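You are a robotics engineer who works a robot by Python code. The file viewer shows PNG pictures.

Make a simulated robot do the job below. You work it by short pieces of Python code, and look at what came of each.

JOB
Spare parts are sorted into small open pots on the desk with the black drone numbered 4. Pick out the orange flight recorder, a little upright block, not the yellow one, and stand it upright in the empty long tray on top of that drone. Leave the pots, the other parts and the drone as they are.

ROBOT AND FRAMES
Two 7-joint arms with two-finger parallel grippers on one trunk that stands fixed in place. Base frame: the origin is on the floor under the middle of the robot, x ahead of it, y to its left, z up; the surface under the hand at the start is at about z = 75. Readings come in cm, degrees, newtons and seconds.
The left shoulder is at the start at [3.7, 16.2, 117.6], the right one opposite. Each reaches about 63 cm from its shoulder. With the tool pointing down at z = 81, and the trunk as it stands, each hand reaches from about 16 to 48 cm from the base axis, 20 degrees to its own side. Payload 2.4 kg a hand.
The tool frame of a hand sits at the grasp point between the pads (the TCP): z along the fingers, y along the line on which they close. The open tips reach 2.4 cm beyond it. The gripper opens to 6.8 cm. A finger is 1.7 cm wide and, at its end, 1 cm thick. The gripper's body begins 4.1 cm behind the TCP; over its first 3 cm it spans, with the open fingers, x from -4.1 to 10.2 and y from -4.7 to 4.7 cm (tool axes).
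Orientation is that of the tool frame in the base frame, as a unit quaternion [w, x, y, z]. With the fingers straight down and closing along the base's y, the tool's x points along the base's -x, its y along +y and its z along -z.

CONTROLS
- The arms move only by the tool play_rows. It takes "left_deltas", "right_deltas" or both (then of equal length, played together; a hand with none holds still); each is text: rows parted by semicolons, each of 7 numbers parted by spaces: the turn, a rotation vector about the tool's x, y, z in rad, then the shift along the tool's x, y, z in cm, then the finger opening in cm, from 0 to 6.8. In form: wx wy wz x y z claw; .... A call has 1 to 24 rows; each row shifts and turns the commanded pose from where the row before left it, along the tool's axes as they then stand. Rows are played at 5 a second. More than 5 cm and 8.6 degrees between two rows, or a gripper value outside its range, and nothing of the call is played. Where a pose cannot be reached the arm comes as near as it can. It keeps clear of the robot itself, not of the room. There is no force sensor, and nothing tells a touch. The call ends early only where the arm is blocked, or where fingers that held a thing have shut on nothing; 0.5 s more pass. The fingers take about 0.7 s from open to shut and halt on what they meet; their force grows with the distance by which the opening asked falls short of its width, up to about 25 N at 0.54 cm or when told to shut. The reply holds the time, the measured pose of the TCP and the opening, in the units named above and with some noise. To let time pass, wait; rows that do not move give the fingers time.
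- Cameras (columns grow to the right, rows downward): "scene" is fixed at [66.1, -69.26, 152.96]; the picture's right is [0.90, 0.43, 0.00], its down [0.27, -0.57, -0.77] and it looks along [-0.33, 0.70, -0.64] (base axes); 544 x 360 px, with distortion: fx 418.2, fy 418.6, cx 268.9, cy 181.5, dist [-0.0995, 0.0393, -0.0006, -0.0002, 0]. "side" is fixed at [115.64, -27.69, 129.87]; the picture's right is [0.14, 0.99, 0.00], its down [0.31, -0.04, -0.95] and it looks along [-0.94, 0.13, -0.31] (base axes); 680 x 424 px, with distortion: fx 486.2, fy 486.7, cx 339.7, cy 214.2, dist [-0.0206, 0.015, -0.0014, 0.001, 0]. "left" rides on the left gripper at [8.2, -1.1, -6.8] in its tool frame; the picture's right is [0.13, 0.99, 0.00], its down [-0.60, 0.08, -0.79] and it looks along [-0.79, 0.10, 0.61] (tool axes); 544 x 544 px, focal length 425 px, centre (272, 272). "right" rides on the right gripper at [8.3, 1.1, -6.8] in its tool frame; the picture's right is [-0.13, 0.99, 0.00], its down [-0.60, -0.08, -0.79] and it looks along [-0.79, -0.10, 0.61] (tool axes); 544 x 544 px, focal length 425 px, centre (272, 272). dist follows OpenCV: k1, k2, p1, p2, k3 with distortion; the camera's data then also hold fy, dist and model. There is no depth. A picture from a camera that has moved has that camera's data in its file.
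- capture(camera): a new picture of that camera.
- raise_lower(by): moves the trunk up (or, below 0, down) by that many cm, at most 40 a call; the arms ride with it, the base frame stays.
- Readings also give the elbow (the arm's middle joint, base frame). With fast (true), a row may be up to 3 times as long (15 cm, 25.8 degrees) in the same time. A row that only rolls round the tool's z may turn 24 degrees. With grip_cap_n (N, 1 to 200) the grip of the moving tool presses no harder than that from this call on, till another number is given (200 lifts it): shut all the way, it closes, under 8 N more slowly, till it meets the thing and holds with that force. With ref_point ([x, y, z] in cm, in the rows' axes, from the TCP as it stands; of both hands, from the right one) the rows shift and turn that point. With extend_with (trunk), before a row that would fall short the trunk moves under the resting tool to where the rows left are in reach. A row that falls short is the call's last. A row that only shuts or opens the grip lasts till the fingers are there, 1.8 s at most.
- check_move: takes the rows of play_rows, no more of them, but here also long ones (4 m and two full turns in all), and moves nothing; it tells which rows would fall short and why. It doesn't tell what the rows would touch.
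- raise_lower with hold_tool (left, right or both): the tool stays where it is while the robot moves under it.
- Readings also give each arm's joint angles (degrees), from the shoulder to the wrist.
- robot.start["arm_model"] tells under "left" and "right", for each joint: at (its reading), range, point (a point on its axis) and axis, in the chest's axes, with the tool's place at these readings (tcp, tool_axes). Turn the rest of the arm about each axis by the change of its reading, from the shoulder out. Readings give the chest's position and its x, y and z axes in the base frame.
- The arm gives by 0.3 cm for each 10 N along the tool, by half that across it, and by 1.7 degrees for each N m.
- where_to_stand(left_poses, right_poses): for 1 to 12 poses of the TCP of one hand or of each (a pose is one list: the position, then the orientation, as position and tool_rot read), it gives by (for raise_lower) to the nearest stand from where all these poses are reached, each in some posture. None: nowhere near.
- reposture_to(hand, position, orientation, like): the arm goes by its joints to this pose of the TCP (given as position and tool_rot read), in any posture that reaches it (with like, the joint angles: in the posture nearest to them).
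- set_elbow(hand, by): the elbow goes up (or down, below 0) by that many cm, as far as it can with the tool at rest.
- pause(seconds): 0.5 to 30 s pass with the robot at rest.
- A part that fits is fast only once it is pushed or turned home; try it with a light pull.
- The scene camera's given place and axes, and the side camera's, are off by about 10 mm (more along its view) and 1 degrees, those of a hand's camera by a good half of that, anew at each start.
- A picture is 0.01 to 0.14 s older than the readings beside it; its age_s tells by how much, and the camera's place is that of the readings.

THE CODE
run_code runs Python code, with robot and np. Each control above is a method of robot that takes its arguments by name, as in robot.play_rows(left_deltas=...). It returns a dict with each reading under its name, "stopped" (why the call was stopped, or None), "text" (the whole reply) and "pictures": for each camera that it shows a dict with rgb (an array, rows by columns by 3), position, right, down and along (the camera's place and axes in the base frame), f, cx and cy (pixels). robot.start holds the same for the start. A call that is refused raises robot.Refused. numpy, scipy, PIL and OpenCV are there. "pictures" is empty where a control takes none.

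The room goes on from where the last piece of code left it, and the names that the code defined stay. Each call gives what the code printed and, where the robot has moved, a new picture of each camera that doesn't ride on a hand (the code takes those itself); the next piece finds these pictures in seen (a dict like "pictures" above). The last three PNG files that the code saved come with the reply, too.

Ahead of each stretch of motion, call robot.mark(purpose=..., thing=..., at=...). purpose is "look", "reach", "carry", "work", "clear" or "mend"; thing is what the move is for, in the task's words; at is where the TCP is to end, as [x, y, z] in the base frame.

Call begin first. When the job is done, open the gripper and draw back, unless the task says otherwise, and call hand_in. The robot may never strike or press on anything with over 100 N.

Request:
begin()

```text
The code runs in /workdir/runs/start0.
time_s: 0.0
left_position: [36.64, 6.33, 119.97]
left_tool_rot: [-0.002, -0.001, 1.0, 0.001]
left_opening: 6.81
left_joint angles: [115.2, 22.2, -75.2, 79.2, -73.4, 115.2, -116.6]
left_elbow: [24.92, 22.84, 126.84]
right_position: [37.13, -26.07, 120.26]
right_tool_rot: [-0.001, 0.0, 1.0, 0.001]
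right_opening: 6.81
right_joint angles: [127.6, 50.7, -94.8, 76.4, -73.6, 115.4, -151.4]
right_elbow: [18.02, -33.2, 127.01]
trunk travel left (down, up): [-39.0, 46.0]
chest position: [2.26, -0.07, 117.65]
chest axes: [[0.9974, 0.0003, -0.0725], [-0.0002, 1.0, 0.0012], [0.0725, -0.0011, 0.9974]]
at 0 s; pictures: scene, side
```

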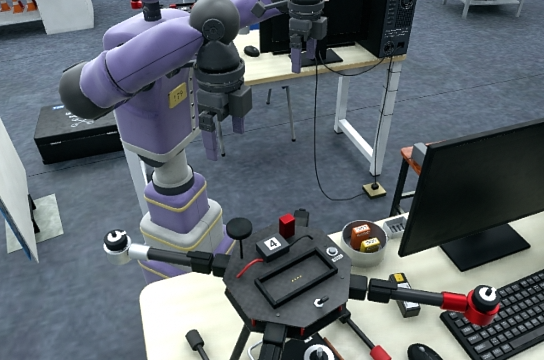

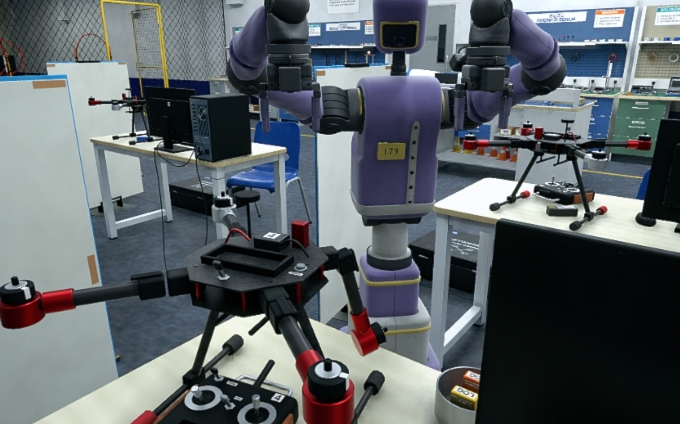

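```python
from PIL import Image
import cv2
print(robot.start.keys())
P={}
for c in ['scene','side','left','right']:
    r=robot.capture(camera=c)
    P[c]=r['pictures'][c]
    print(c,{k:v for k,v in P[c].items() if k!='rgb'})
def sv(a,name,box=None,s=3):
    im=Image.fromarray(a)
    if box: im=im.crop(box)
    im=im.resize((int(im.width*s),int(im.height*s)),Image.BICUBIC)
    im.save(name)
sv(P['scene']['rgb'],'a.png',(200,180,450,360),5)
sv(P['left']['rgb'],'l.png',None,2)
sv(P['right']['rgb'],'r.png',None,2)
print(robot.start['arm_model'])
```

```text
dict_keys(['stopped', 'text', 'time_s', 'left_position', 'left_tool_rot', 'left_opening', 'left_joint angles', 'left_elbow', 'right_position', 'right_tool_rot', 'right_opening', 'right_joint angles', 'right_elbow', 'trunk travel left (down, up)', 'chest position', 'chest axes', 'pictures', 'arm_model'])
scene {'position': array([ 66.1 , -69.26, 152.96]), 'right': array([0.9035, 0.4287, 0.    ]), 'down': array([ 0.2728, -0.575 , -0.7714]), 'along': array([-0.3307,  0.6969, -0.6364]), 'f': 418.2, 'cx': 268.9, 'cy': 181.5, 'fy': 418.6, 'dist': array([-0.0995,  0.0393, -0.0006, -0.0002,  0.    ]), 'model': 'radial', 'age_s': 0.048}
side {'position': array([115.64, -27.69, 129.87]), 'right': array([0.1376, 0.9905, 0.    ]), 'down': array([ 0.3115, -0.0433, -0.9493]), 'along': array([-0.9402,  0.1306, -0.3145]), 'f': 486.2, 'cx': 339.7, 'cy': 214.2, 'fy': 486.7, 'dist': array([-0.0206,  0.015 , -0.0014,  0.001 ,  0.    ]), 'model': 'radial', 'age_s': 0.042}
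left {'position': array([ 28.62,   5.41, 126.66]), 'right': array([-0.1314,  0.9913,  0.003 ]), 'down': array([0.6048, 0.0777, 0.7925]), 'along': array([ 0.7855,  0.1059, -0.6097]), 'f': 424.8, 'cx': 272.0, 'cy': 272.0, 'age_s': 0.049}
right {'position': array([ 29.03, -25.  , 126.94]), 'right': array([1.306e-01, 9.915e-01, 3.000e-04]), 'down': array([ 0.6027, -0.0796,  0.794 ]), 'along': array([ 0.7872, -0.1035, -0.6079]), 'f': 424.8, 'cx': 272.0, 'cy': 272.0, 'age_s': 0.014}
{'left': {'at': [115.18, 22.19, -75.16, 79.21, -73.44, 115.23, -116.62], 'range': [[-66.0, 170.0], [-23.0, 147.0], [-147.0, 147.0], [2.0, 144.0], [-164.0, 164.0], [-115.0, 115.0], [-172.0, 172.0]], 'point': [[1.4, 10.25, -0.01], [1.4, 16.36, -0.02], [7.4, 19.07, 2.84], [21.97, 23.06, 10.52], [26.65, 18.76, 14.58], [32.23, 6.63, 21.44], [32.65, 6.63, 15.96]], 'axis': [[-0.0001, -1.0, 0.0012], [-0.4301, 0.0011, 0.9028], [-0.8359, -0.3781, -0.3978], [0.503, -0.2381, -0.8308], [-0.3721, 0.808, -0.4569], [0.8911, 0.4487, 0.0679], [-0.0765, 0.001, 0.9971]], 'slides': [False, False, False, False, False, False, False], 'tcp': [33.5, 6.62, 4.89], 'tool_axes': [[-0.9971, -0.0007, -0.0765], [-0.0006, 1.0, -0.001], [0.0765, -0.001, -0.9971]]}, 'right': {'at': [127.62, 50.68, -94.76, 76.39, -73.55, 115.42, -151.39], 'range': [[-66.0, 170.0], [-23.0, 147.0], [-147.0, 147.0], [2.0, 144.0], [-164.0, 164.0], [-115.0, 115.0], [-172.0, 172.0]], 'point': [[1.4, -9.97, 0.02], [1.4, -16.09, 0.02], [4.99, -21.64, 2.82], [15.08, -32.93, 10.43], [21.31, -32.23, 14.62], [32.69, -25.75, 21.94], [33.12, -25.75, 16.46]], 'axis': [[-0.0001, -1.0, 0.0012], [0.6145, -0.001, -0.7889], [0.4998, -0.7732, 0.3902], [-0.5618, 0.0535, 0.8256], [0.7584, 0.4321, 0.488], [-0.4761, 0.8786, -0.038], [0.0766, -0.0016, -0.9971]], 'slides': [False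, False, False, False, False, False, False], 'tcp': [33.97, -25.77, 5.39], 'tool_axes': [[-0.9971, 0.0014, -0.0766], [0.0016, 1.0, -0.0015], [0.0766, -0.0016, -0.9971]]}}
at 0 s; pictures: a.png, l.png, r.png
```

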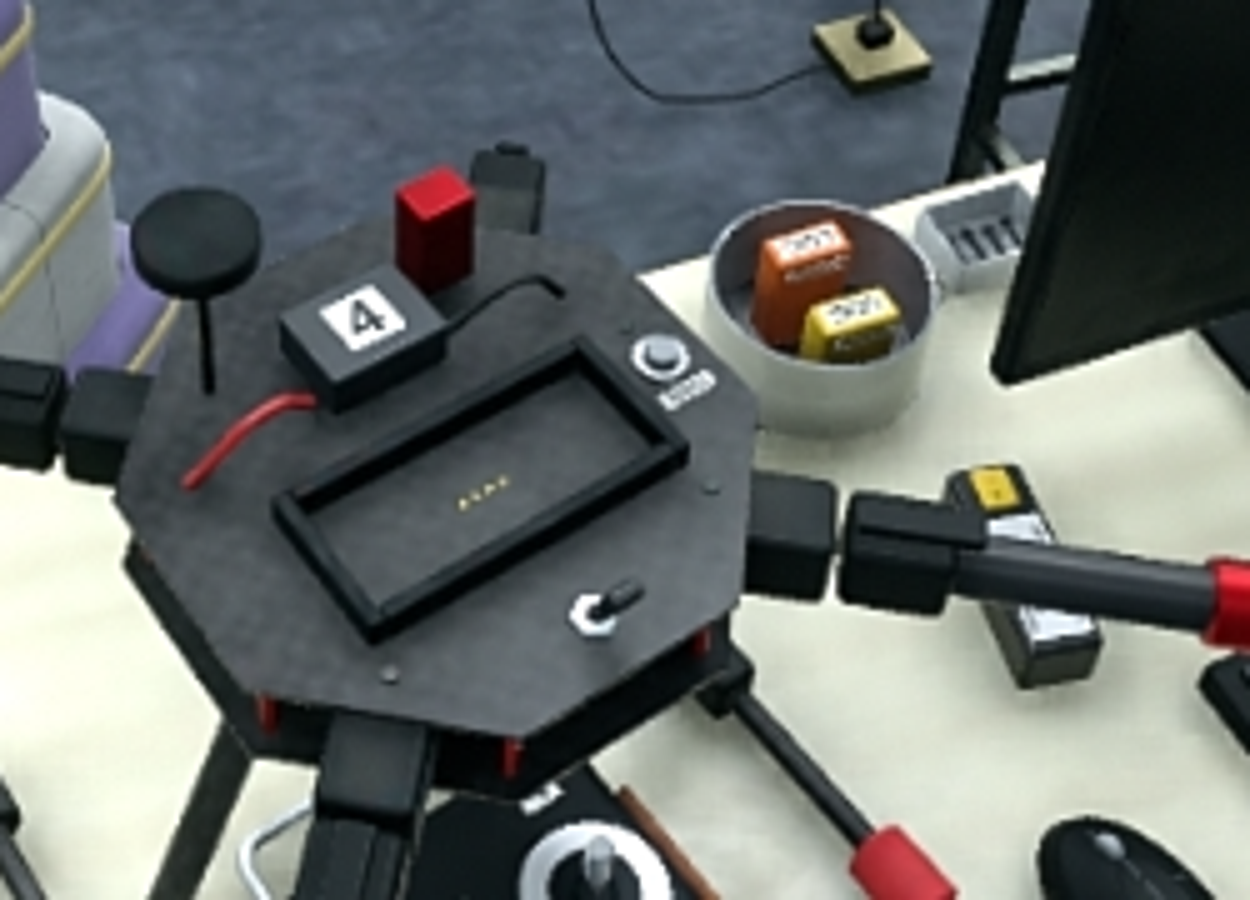

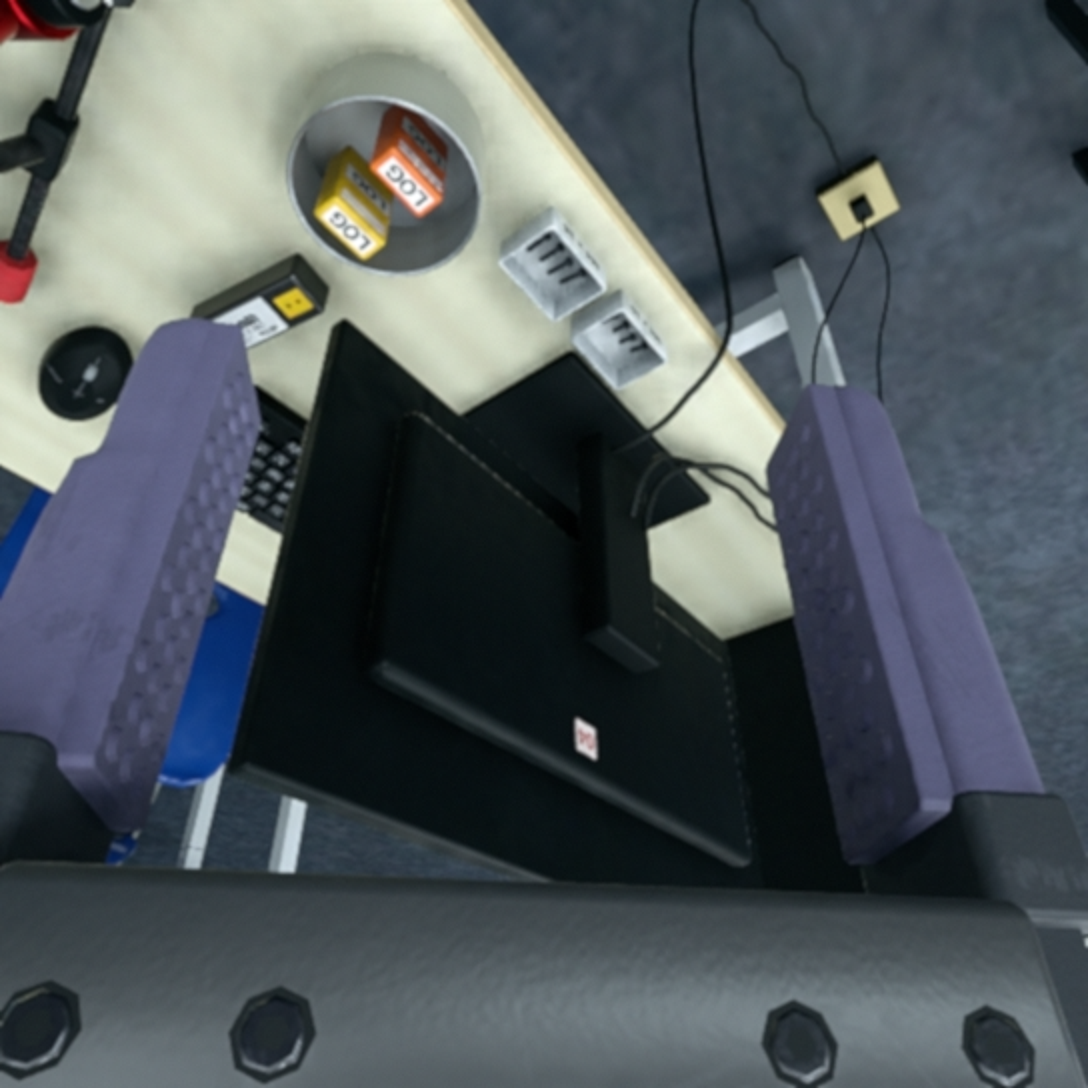

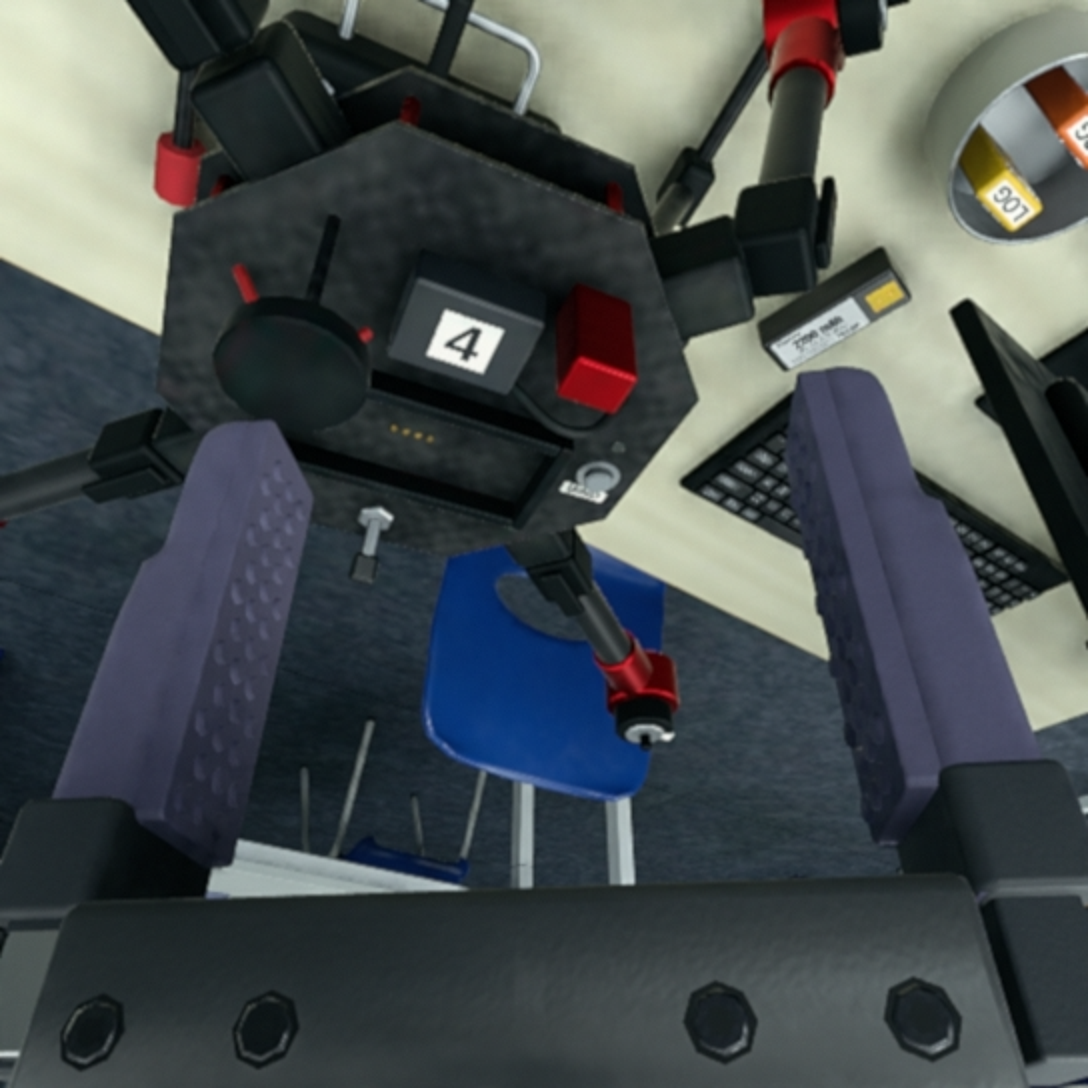

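```python
from PIL import ImageDraw
def grid(p,name,box,s,step=10,marks=None):
    im=Image.fromarray(p['rgb']).crop(box)
    im=im.resize((int(im.width*s),int(im.height*s)),Image.BICUBIC)
    d=ImageDraw.Draw(im)
    for u in range((box[0]//step+1)*step,box[2],step):
        x=(u+0.5-box[0])*s; d.line([x,0,x,8],fill=(0,255,255)); d.text((x+2,8),str(u),fill=(0,255,255))
    for v in range((box[1]//step+1)*step,box[3],step):
        y=(v+0.5-box[1])*s; d.line([0,y,8,y],fill=(0,255,255)); d.text((10,y-5),str(v),fill=(0,255,255))
    if marks is not None:
        for (u,v) in marks:
            x=(u+0.5-box[0])*s; y=(v+0.5-box[1])*s
            d.ellipse([x-3,y-3,x+3,y+3],outline=(0,255,0))
    im.save(name)
def ray(p,uv):
    K=np.array([[p['f'],0,p['cx']],[0,p.get('fy',p['f']),p['cy']],[0,0,1]])
    D=p.get('dist',np.zeros(5))
    n=cv2.undistortPoints(np.array([[uv]],float),K,np.array(D,float))[0,0]
    d=n[0]*p['right']+n[1]*p['down']+p['along']
    return np.array(p['position'],float),d/np.linalg.norm(d)
def proj(p,X):
    X=np.atleast_2d(np.array(X,float))-p['position']
    c=np.c_[X@p['right'],X@p['down'],X@p['along']]
    K=np.array([[p['f'],0,p['cx']],[0,p.get('fy',p['f']),p['cy']],[0,0,1]])
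    D=np.array(p.get('dist',np.zeros(5)),float)
    return cv2.projectPoints(c,np.zeros(3),np.zeros(3),K,D)[0][:,0]
def atz(p,uv,z):
    o,d=ray(p,uv); return o+d*(z-o[2])/d[2]
def tri(obs):
    A=np.zeros((3,3));b=np.zeros(3);rs=[]
    for p,uv in obs:
        o,d=ray(p,uv);M=np.eye(3)-np.outer(d,d);A+=M;b+=M@o;rs.append((o,M))
    X=np.linalg.solve(A,b)
    return X,[float(np.round(np.linalg.norm(M@(X-o)),2)) for o,M in rs]
grid(P['left'],'a.png',(130,15,260,145),8)
grid(P['scene'],'b.png',(330,205,410,275),13)
grid(P['side'],'c.png',(150,190,520,424),3.5,20)
```

```text
at 0 s; pictures: a.png, b.png, c.png
```

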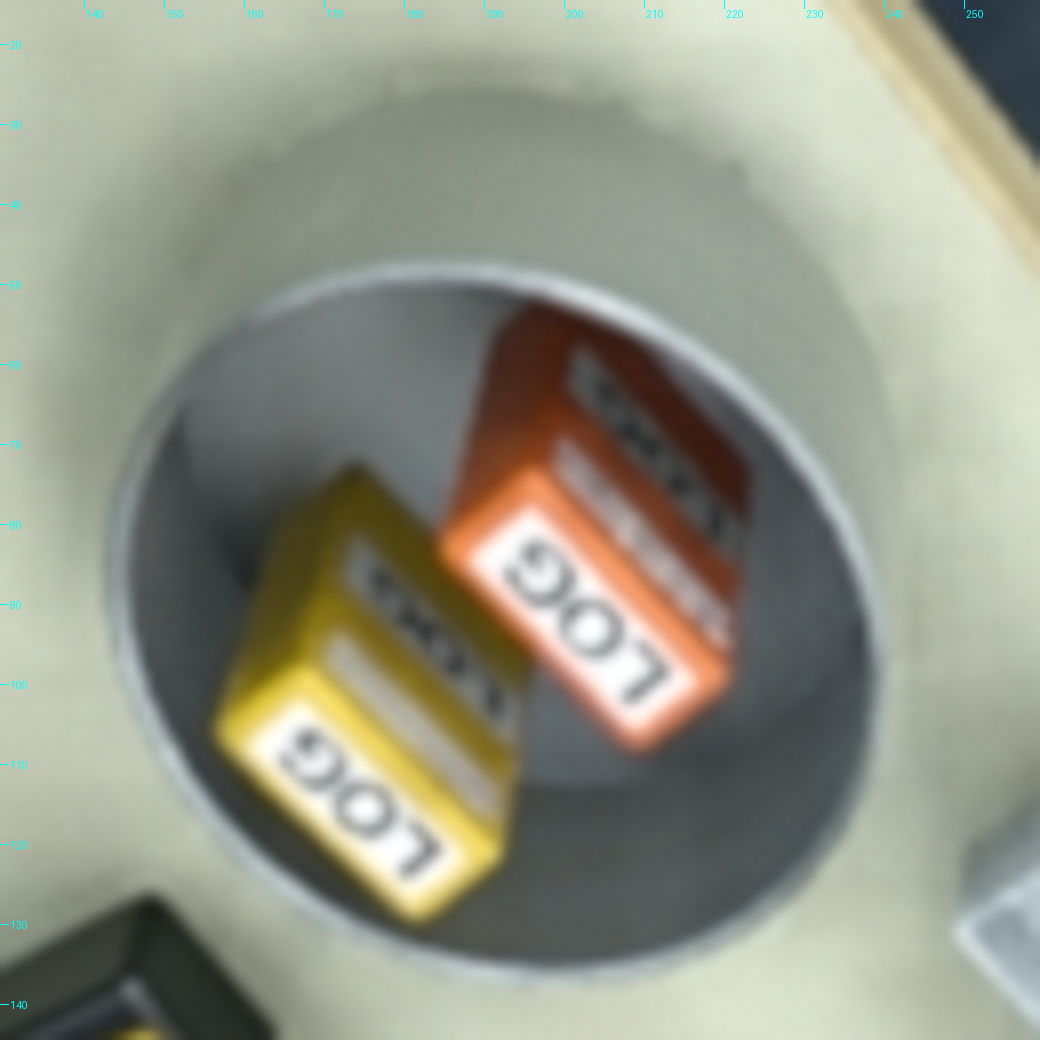

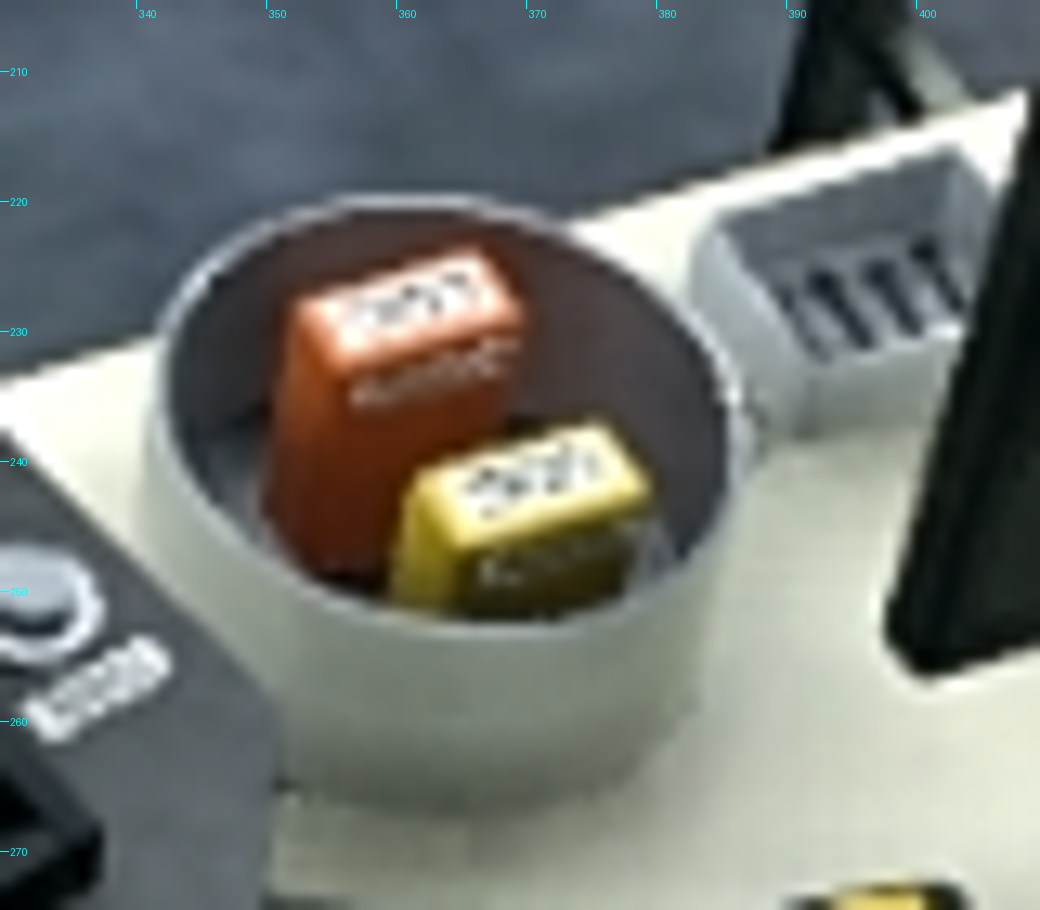

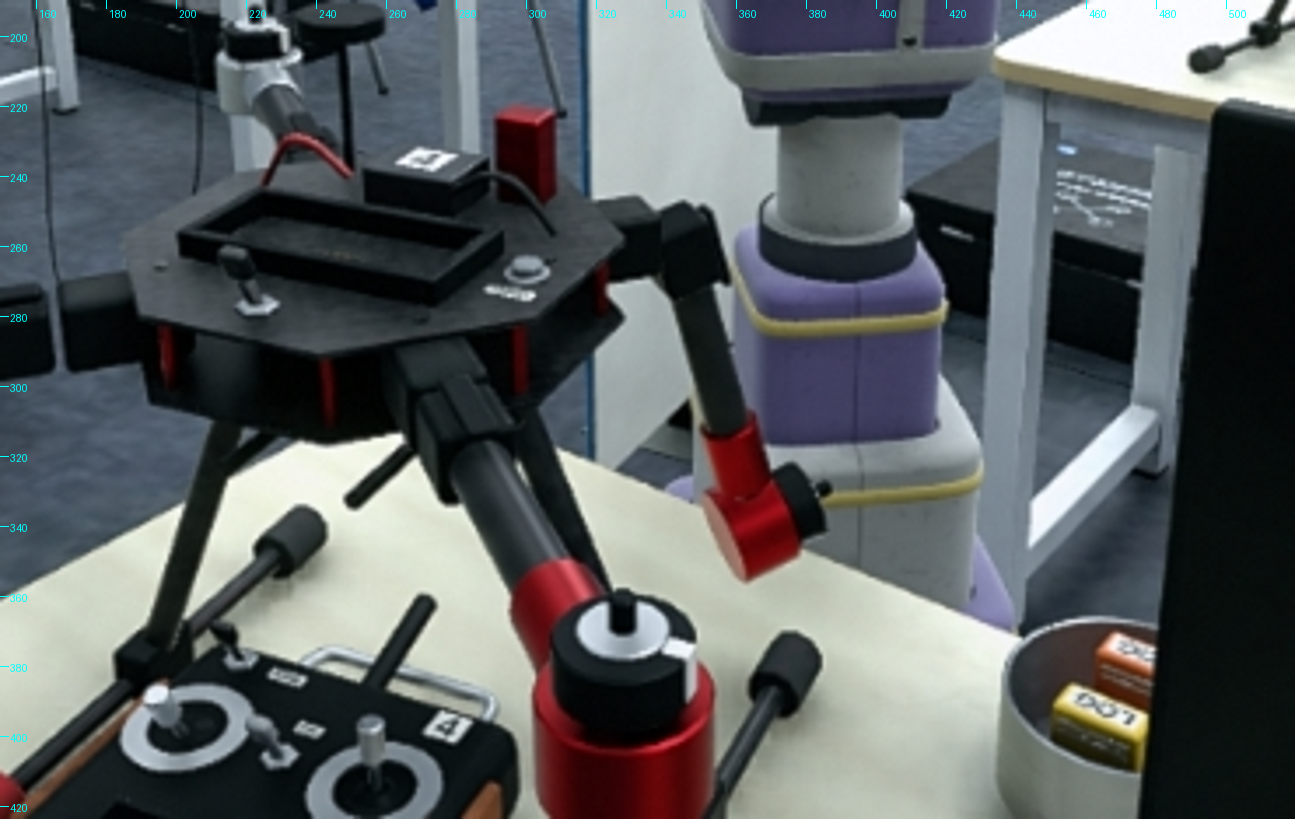

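```python
L,R,S,D=P['left'],P['right'],P['scene'],P['side']
oL=[(184.5,82.5),(196,73),(221,99),(209,108.5)]
oS=[(355.7,233.2),(352.3,228),(366,223.5),(369.7,228.7)]
yL=[(156.5,106),(167.5,97.5),(192.5,121),(181.5,130)]
yS=[(364.7,246.7),(361,241.5),(375.7,237),(379.5,242.3)]
for a,b in zip(oL+yL,oS+yS): print(tri([(L,a),(S,b)]))
grid(R,'a.png',(70,90,360,310),4.2,20)
grid(S,'b.png',(215,200,360,345),8,10)
grid(D,'c.png',(175,210,335,320),8,10)
```

```text
(array([54.89696789, -0.39243807, 81.61394508]), [0.92, 0.92])
(array([53.66511219,  0.88869903, 81.61421453]), [0.94, 0.94])
(array([56.2962194 ,  3.68004195, 81.64456211]), [0.89, 0.89])
(array([57.59373741,  2.32495137, 81.71299055]), [0.86, 0.86])
(array([58.02398616, -3.69253178, 81.77346799]), [0.86, 0.86])
(array([56.82571382, -2.39440403, 81.67451038]), [0.83, 0.83])
(array([59.55731012,  0.38455535, 81.62592898]), [0.86, 0.86])
(array([60.82095584, -0.96616723, 81.77238283]), [0.81, 0.81])
at 0 s; pictures: a.png, b.png, c.png
```

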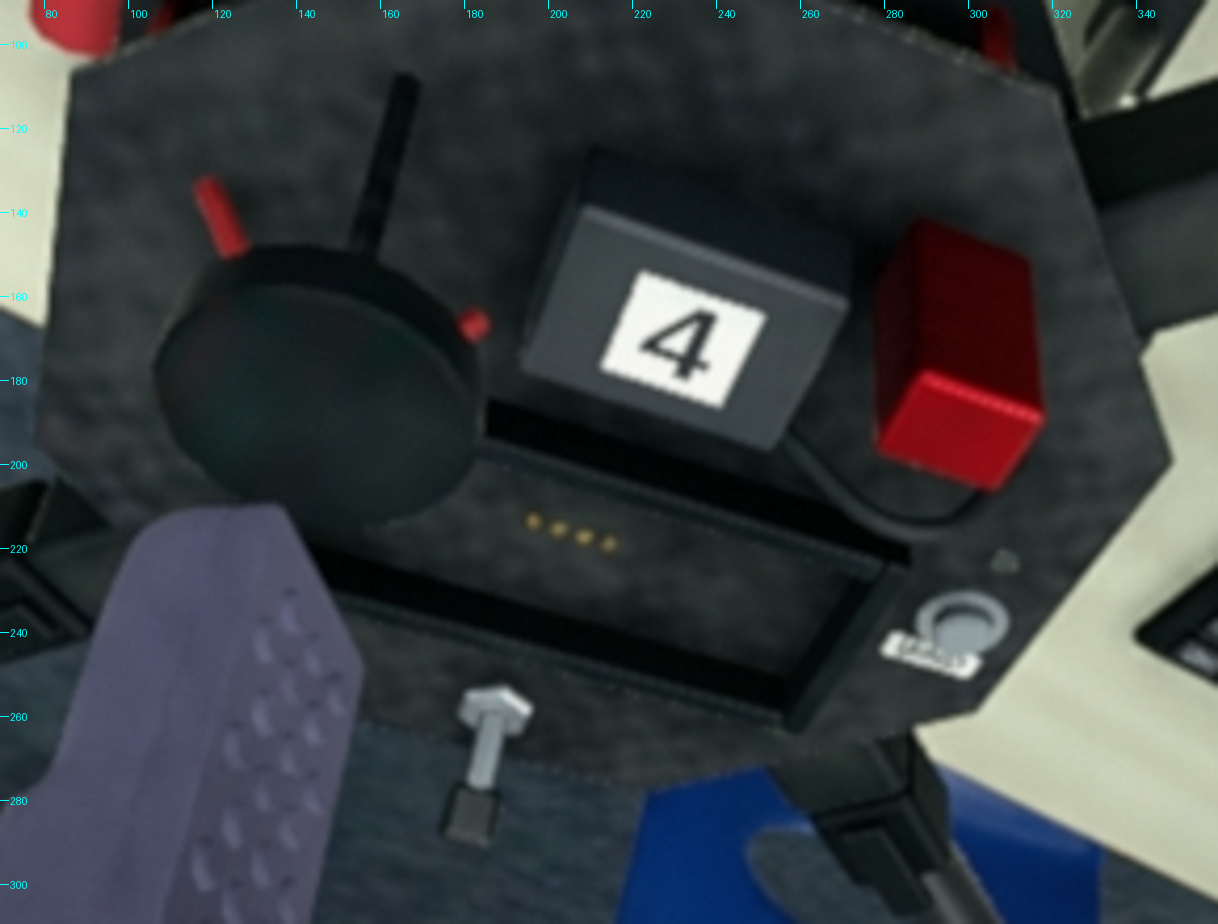

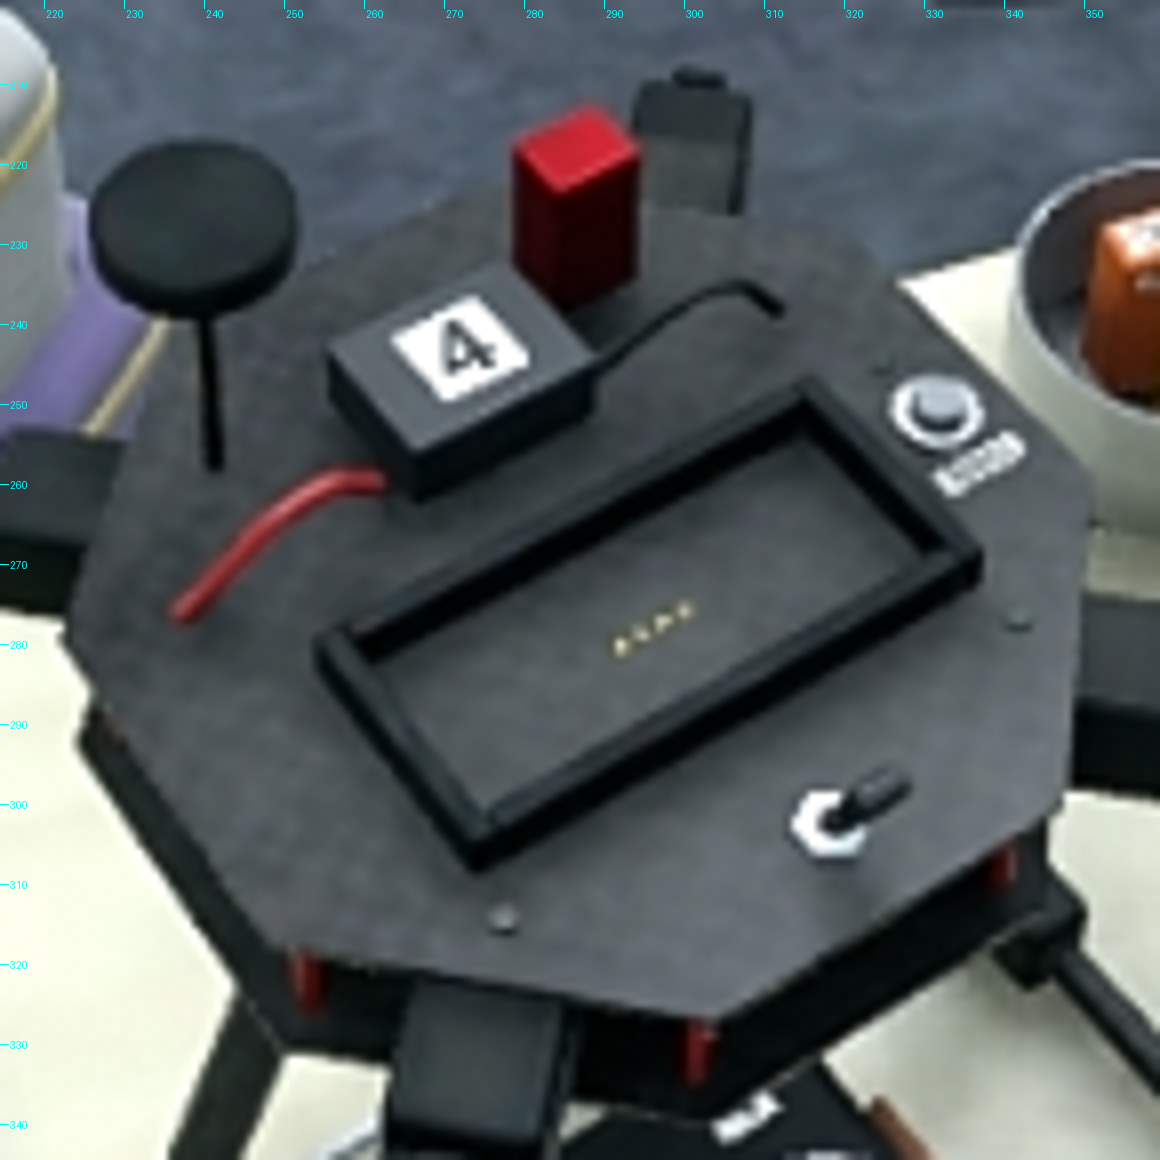

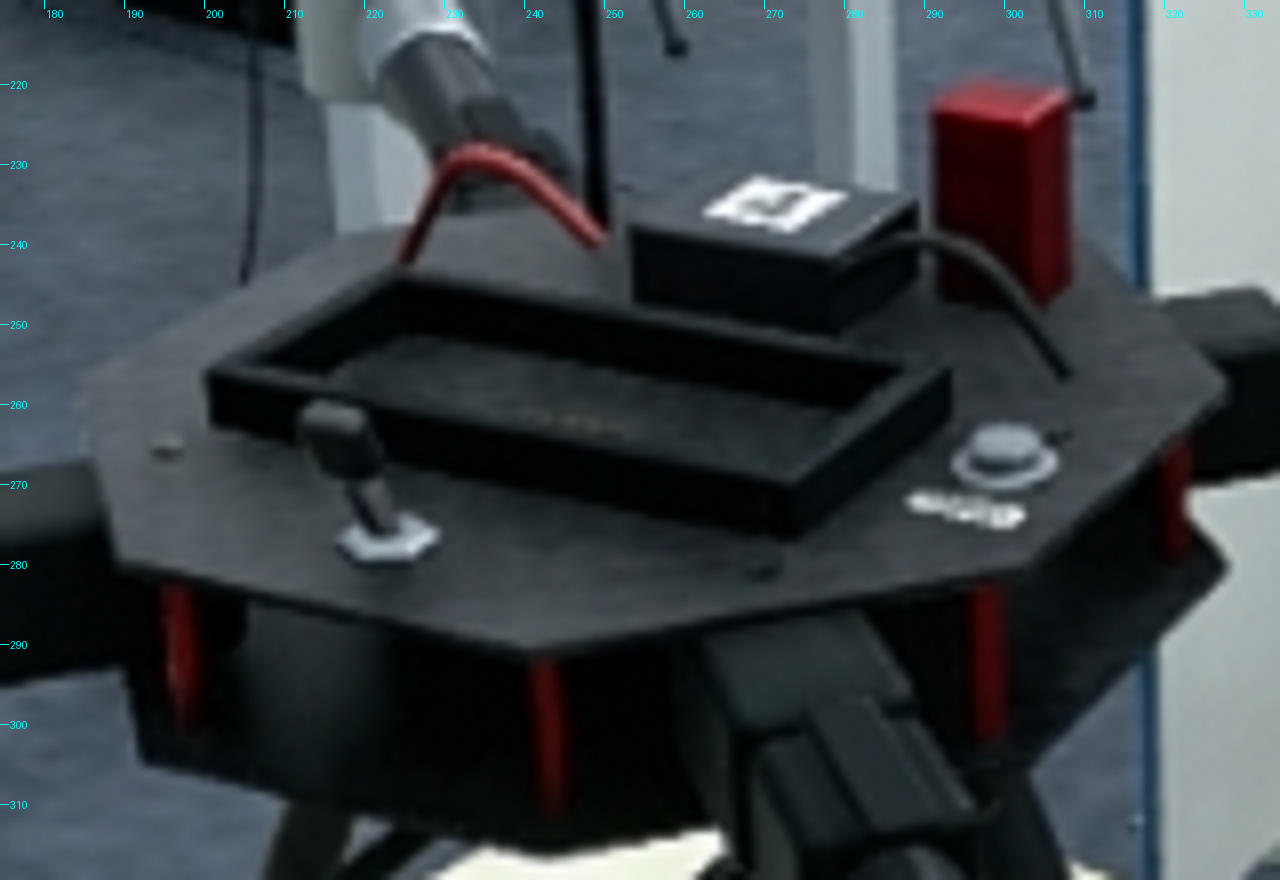

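```python
grid(R,'a.png',(364,0,544,200),6,10)
def multi(items,name):
    ims=[]
    for p,box,s in items:
        grid(p,'/tmp/t.png',box,s,10); ims.append(Image.open('/tmp/t.png').copy())
    W=sum(i.width for i in ims);H=max(i.height for i in ims)
    o=Image.new('RGB',(W,H));x=0
    for i in ims:o.paste(i,(x,0));x+=i.width
    o.save(name)
multi([(D,(245,70,335,145),8),(D,(440,70,530,145),8)],'b.png')
multi([(S,(190,100,260,170),9),(S,(280,20,340,85),9),(D,(430,360,485,424),9)],'c.png')
```

```text
at 0 s; pictures: b.png, t.png, c.png
```

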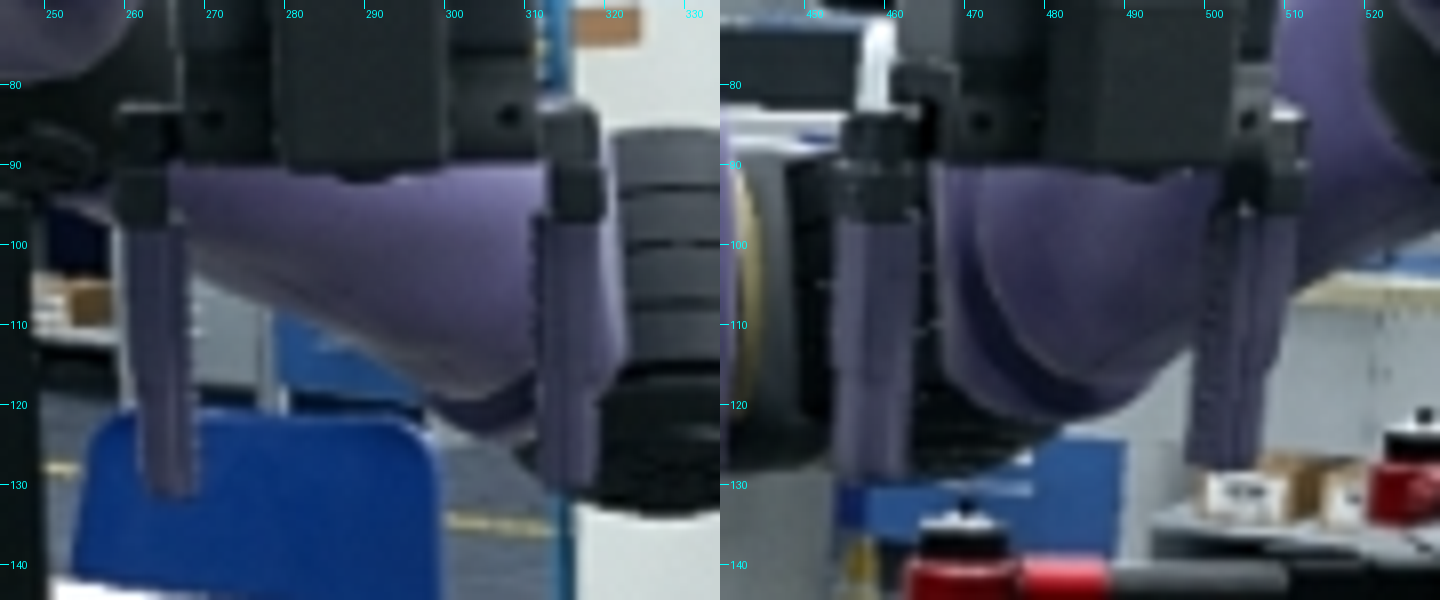

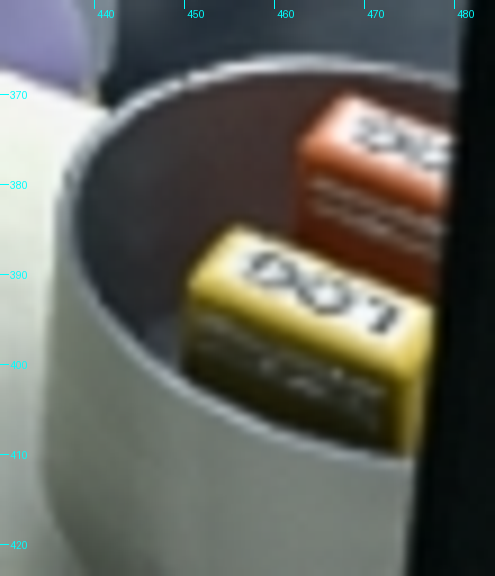

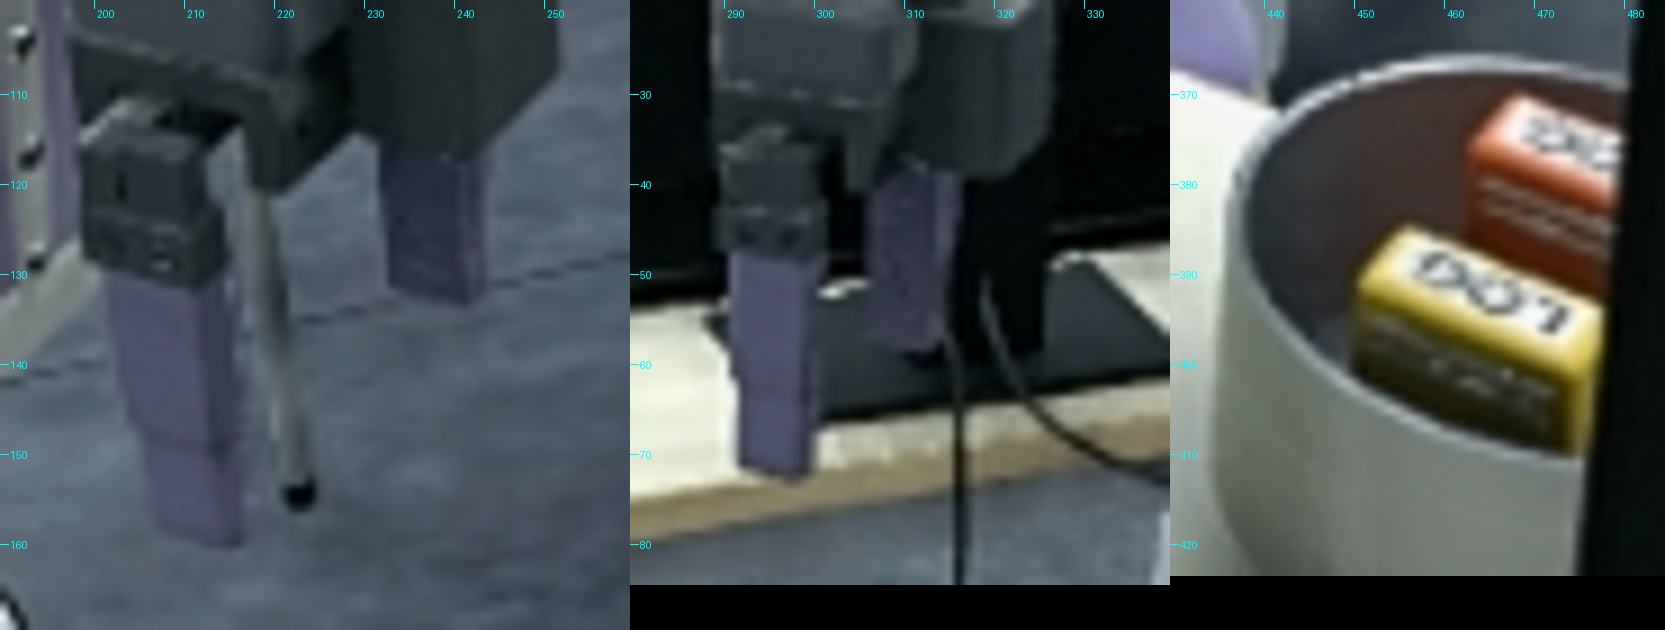

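```python
def gridim(p,box,s,step=10,marks=None,gain=None,lines=None):
    a=p['rgb']
    if gain: a=(255*(a/255.)**gain).astype(np.uint8)
    im=Image.fromarray(a).crop(box)
    im=im.resize((int(im.width*s),int(im.height*s)),Image.BICUBIC)
    d=ImageDraw.Draw(im)
    for u in range((box[0]//step+1)*step,box[2],step):
        x=(u+0.5-box[0])*s; d.line([x,0,x,8],fill=(0,255,255)); d.text((x+2,8),str(u),fill=(0,255,255))
    for v in range((box[1]//step+1)*step,box[3],step):
        y=(v+0.5-box[1])*s; d.line([0,y,8,y],fill=(0,255,255)); d.text((10,y-5),str(v),fill=(0,255,255))
    if marks is not None:
        for (u,v) in marks:
            x=(u+0.5-box[0])*s; y=(v+0.5-box[1])*s
            d.ellipse([x-3,y-3,x+3,y+3],outline=(0,255,0))
    if lines is not None:
        for l in lines:
            d.line([((u+0.5-box[0])*s,(v+0.5-box[1])*s) for u,v in l],fill=(0,255,0))
    return im
def hcat(ims,name):
    W=sum(i.width for i in ims);H=max(i.height for i in ims)
    o=Image.new('RGB',(W,H));x=0
    for i in ims:o.paste(i,(x,0));x+=i.width
    o.save(name)
gridim(R,(364,0,544,200),6).save('a.png')
hcat([gridim(L,(80,110,200,200),6),gridim(S,(375,240,435,325),10)],'b.png')
from scipy.spatial.transform import Rotation as Ro
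def Rq(q): return Ro.from_quat([q[1],q[2],q[3],q[0]]).as_matrix()
st=robot.start
for h in ['right','left']:
    Rm=Rq(st[h+'_tool_rot']);p=np.array(st[h+'_position'])
    tips=np.array([p+Rm@np.array([0,s*3.9,2.4]) for s in(-1,1)])
    print(h,proj(S,tips),proj(D,tips),proj(P[h],tips))
gridim(S,(380,100,544,360),4,20).save('c.png')
```

```text
right [[203.26163586 157.4415952 ]
 [230.28931789 130.43031642]] [[257.68373481 132.70539727]
 [306.62939109 131.53281281]] [[139.58968145 205.54625097]
 [413.61826672 178.57045174]]
left [[289.68678803  70.48199179]
 [304.09282425  56.28921667]] [[452.01861607 129.82604017]
 [495.69994022 128.80213679]] [[123.51724331 176.51218091]
 [399.56720026 203.71356357]]
at 0 s; pictures: a.png, b.png, c.png
```

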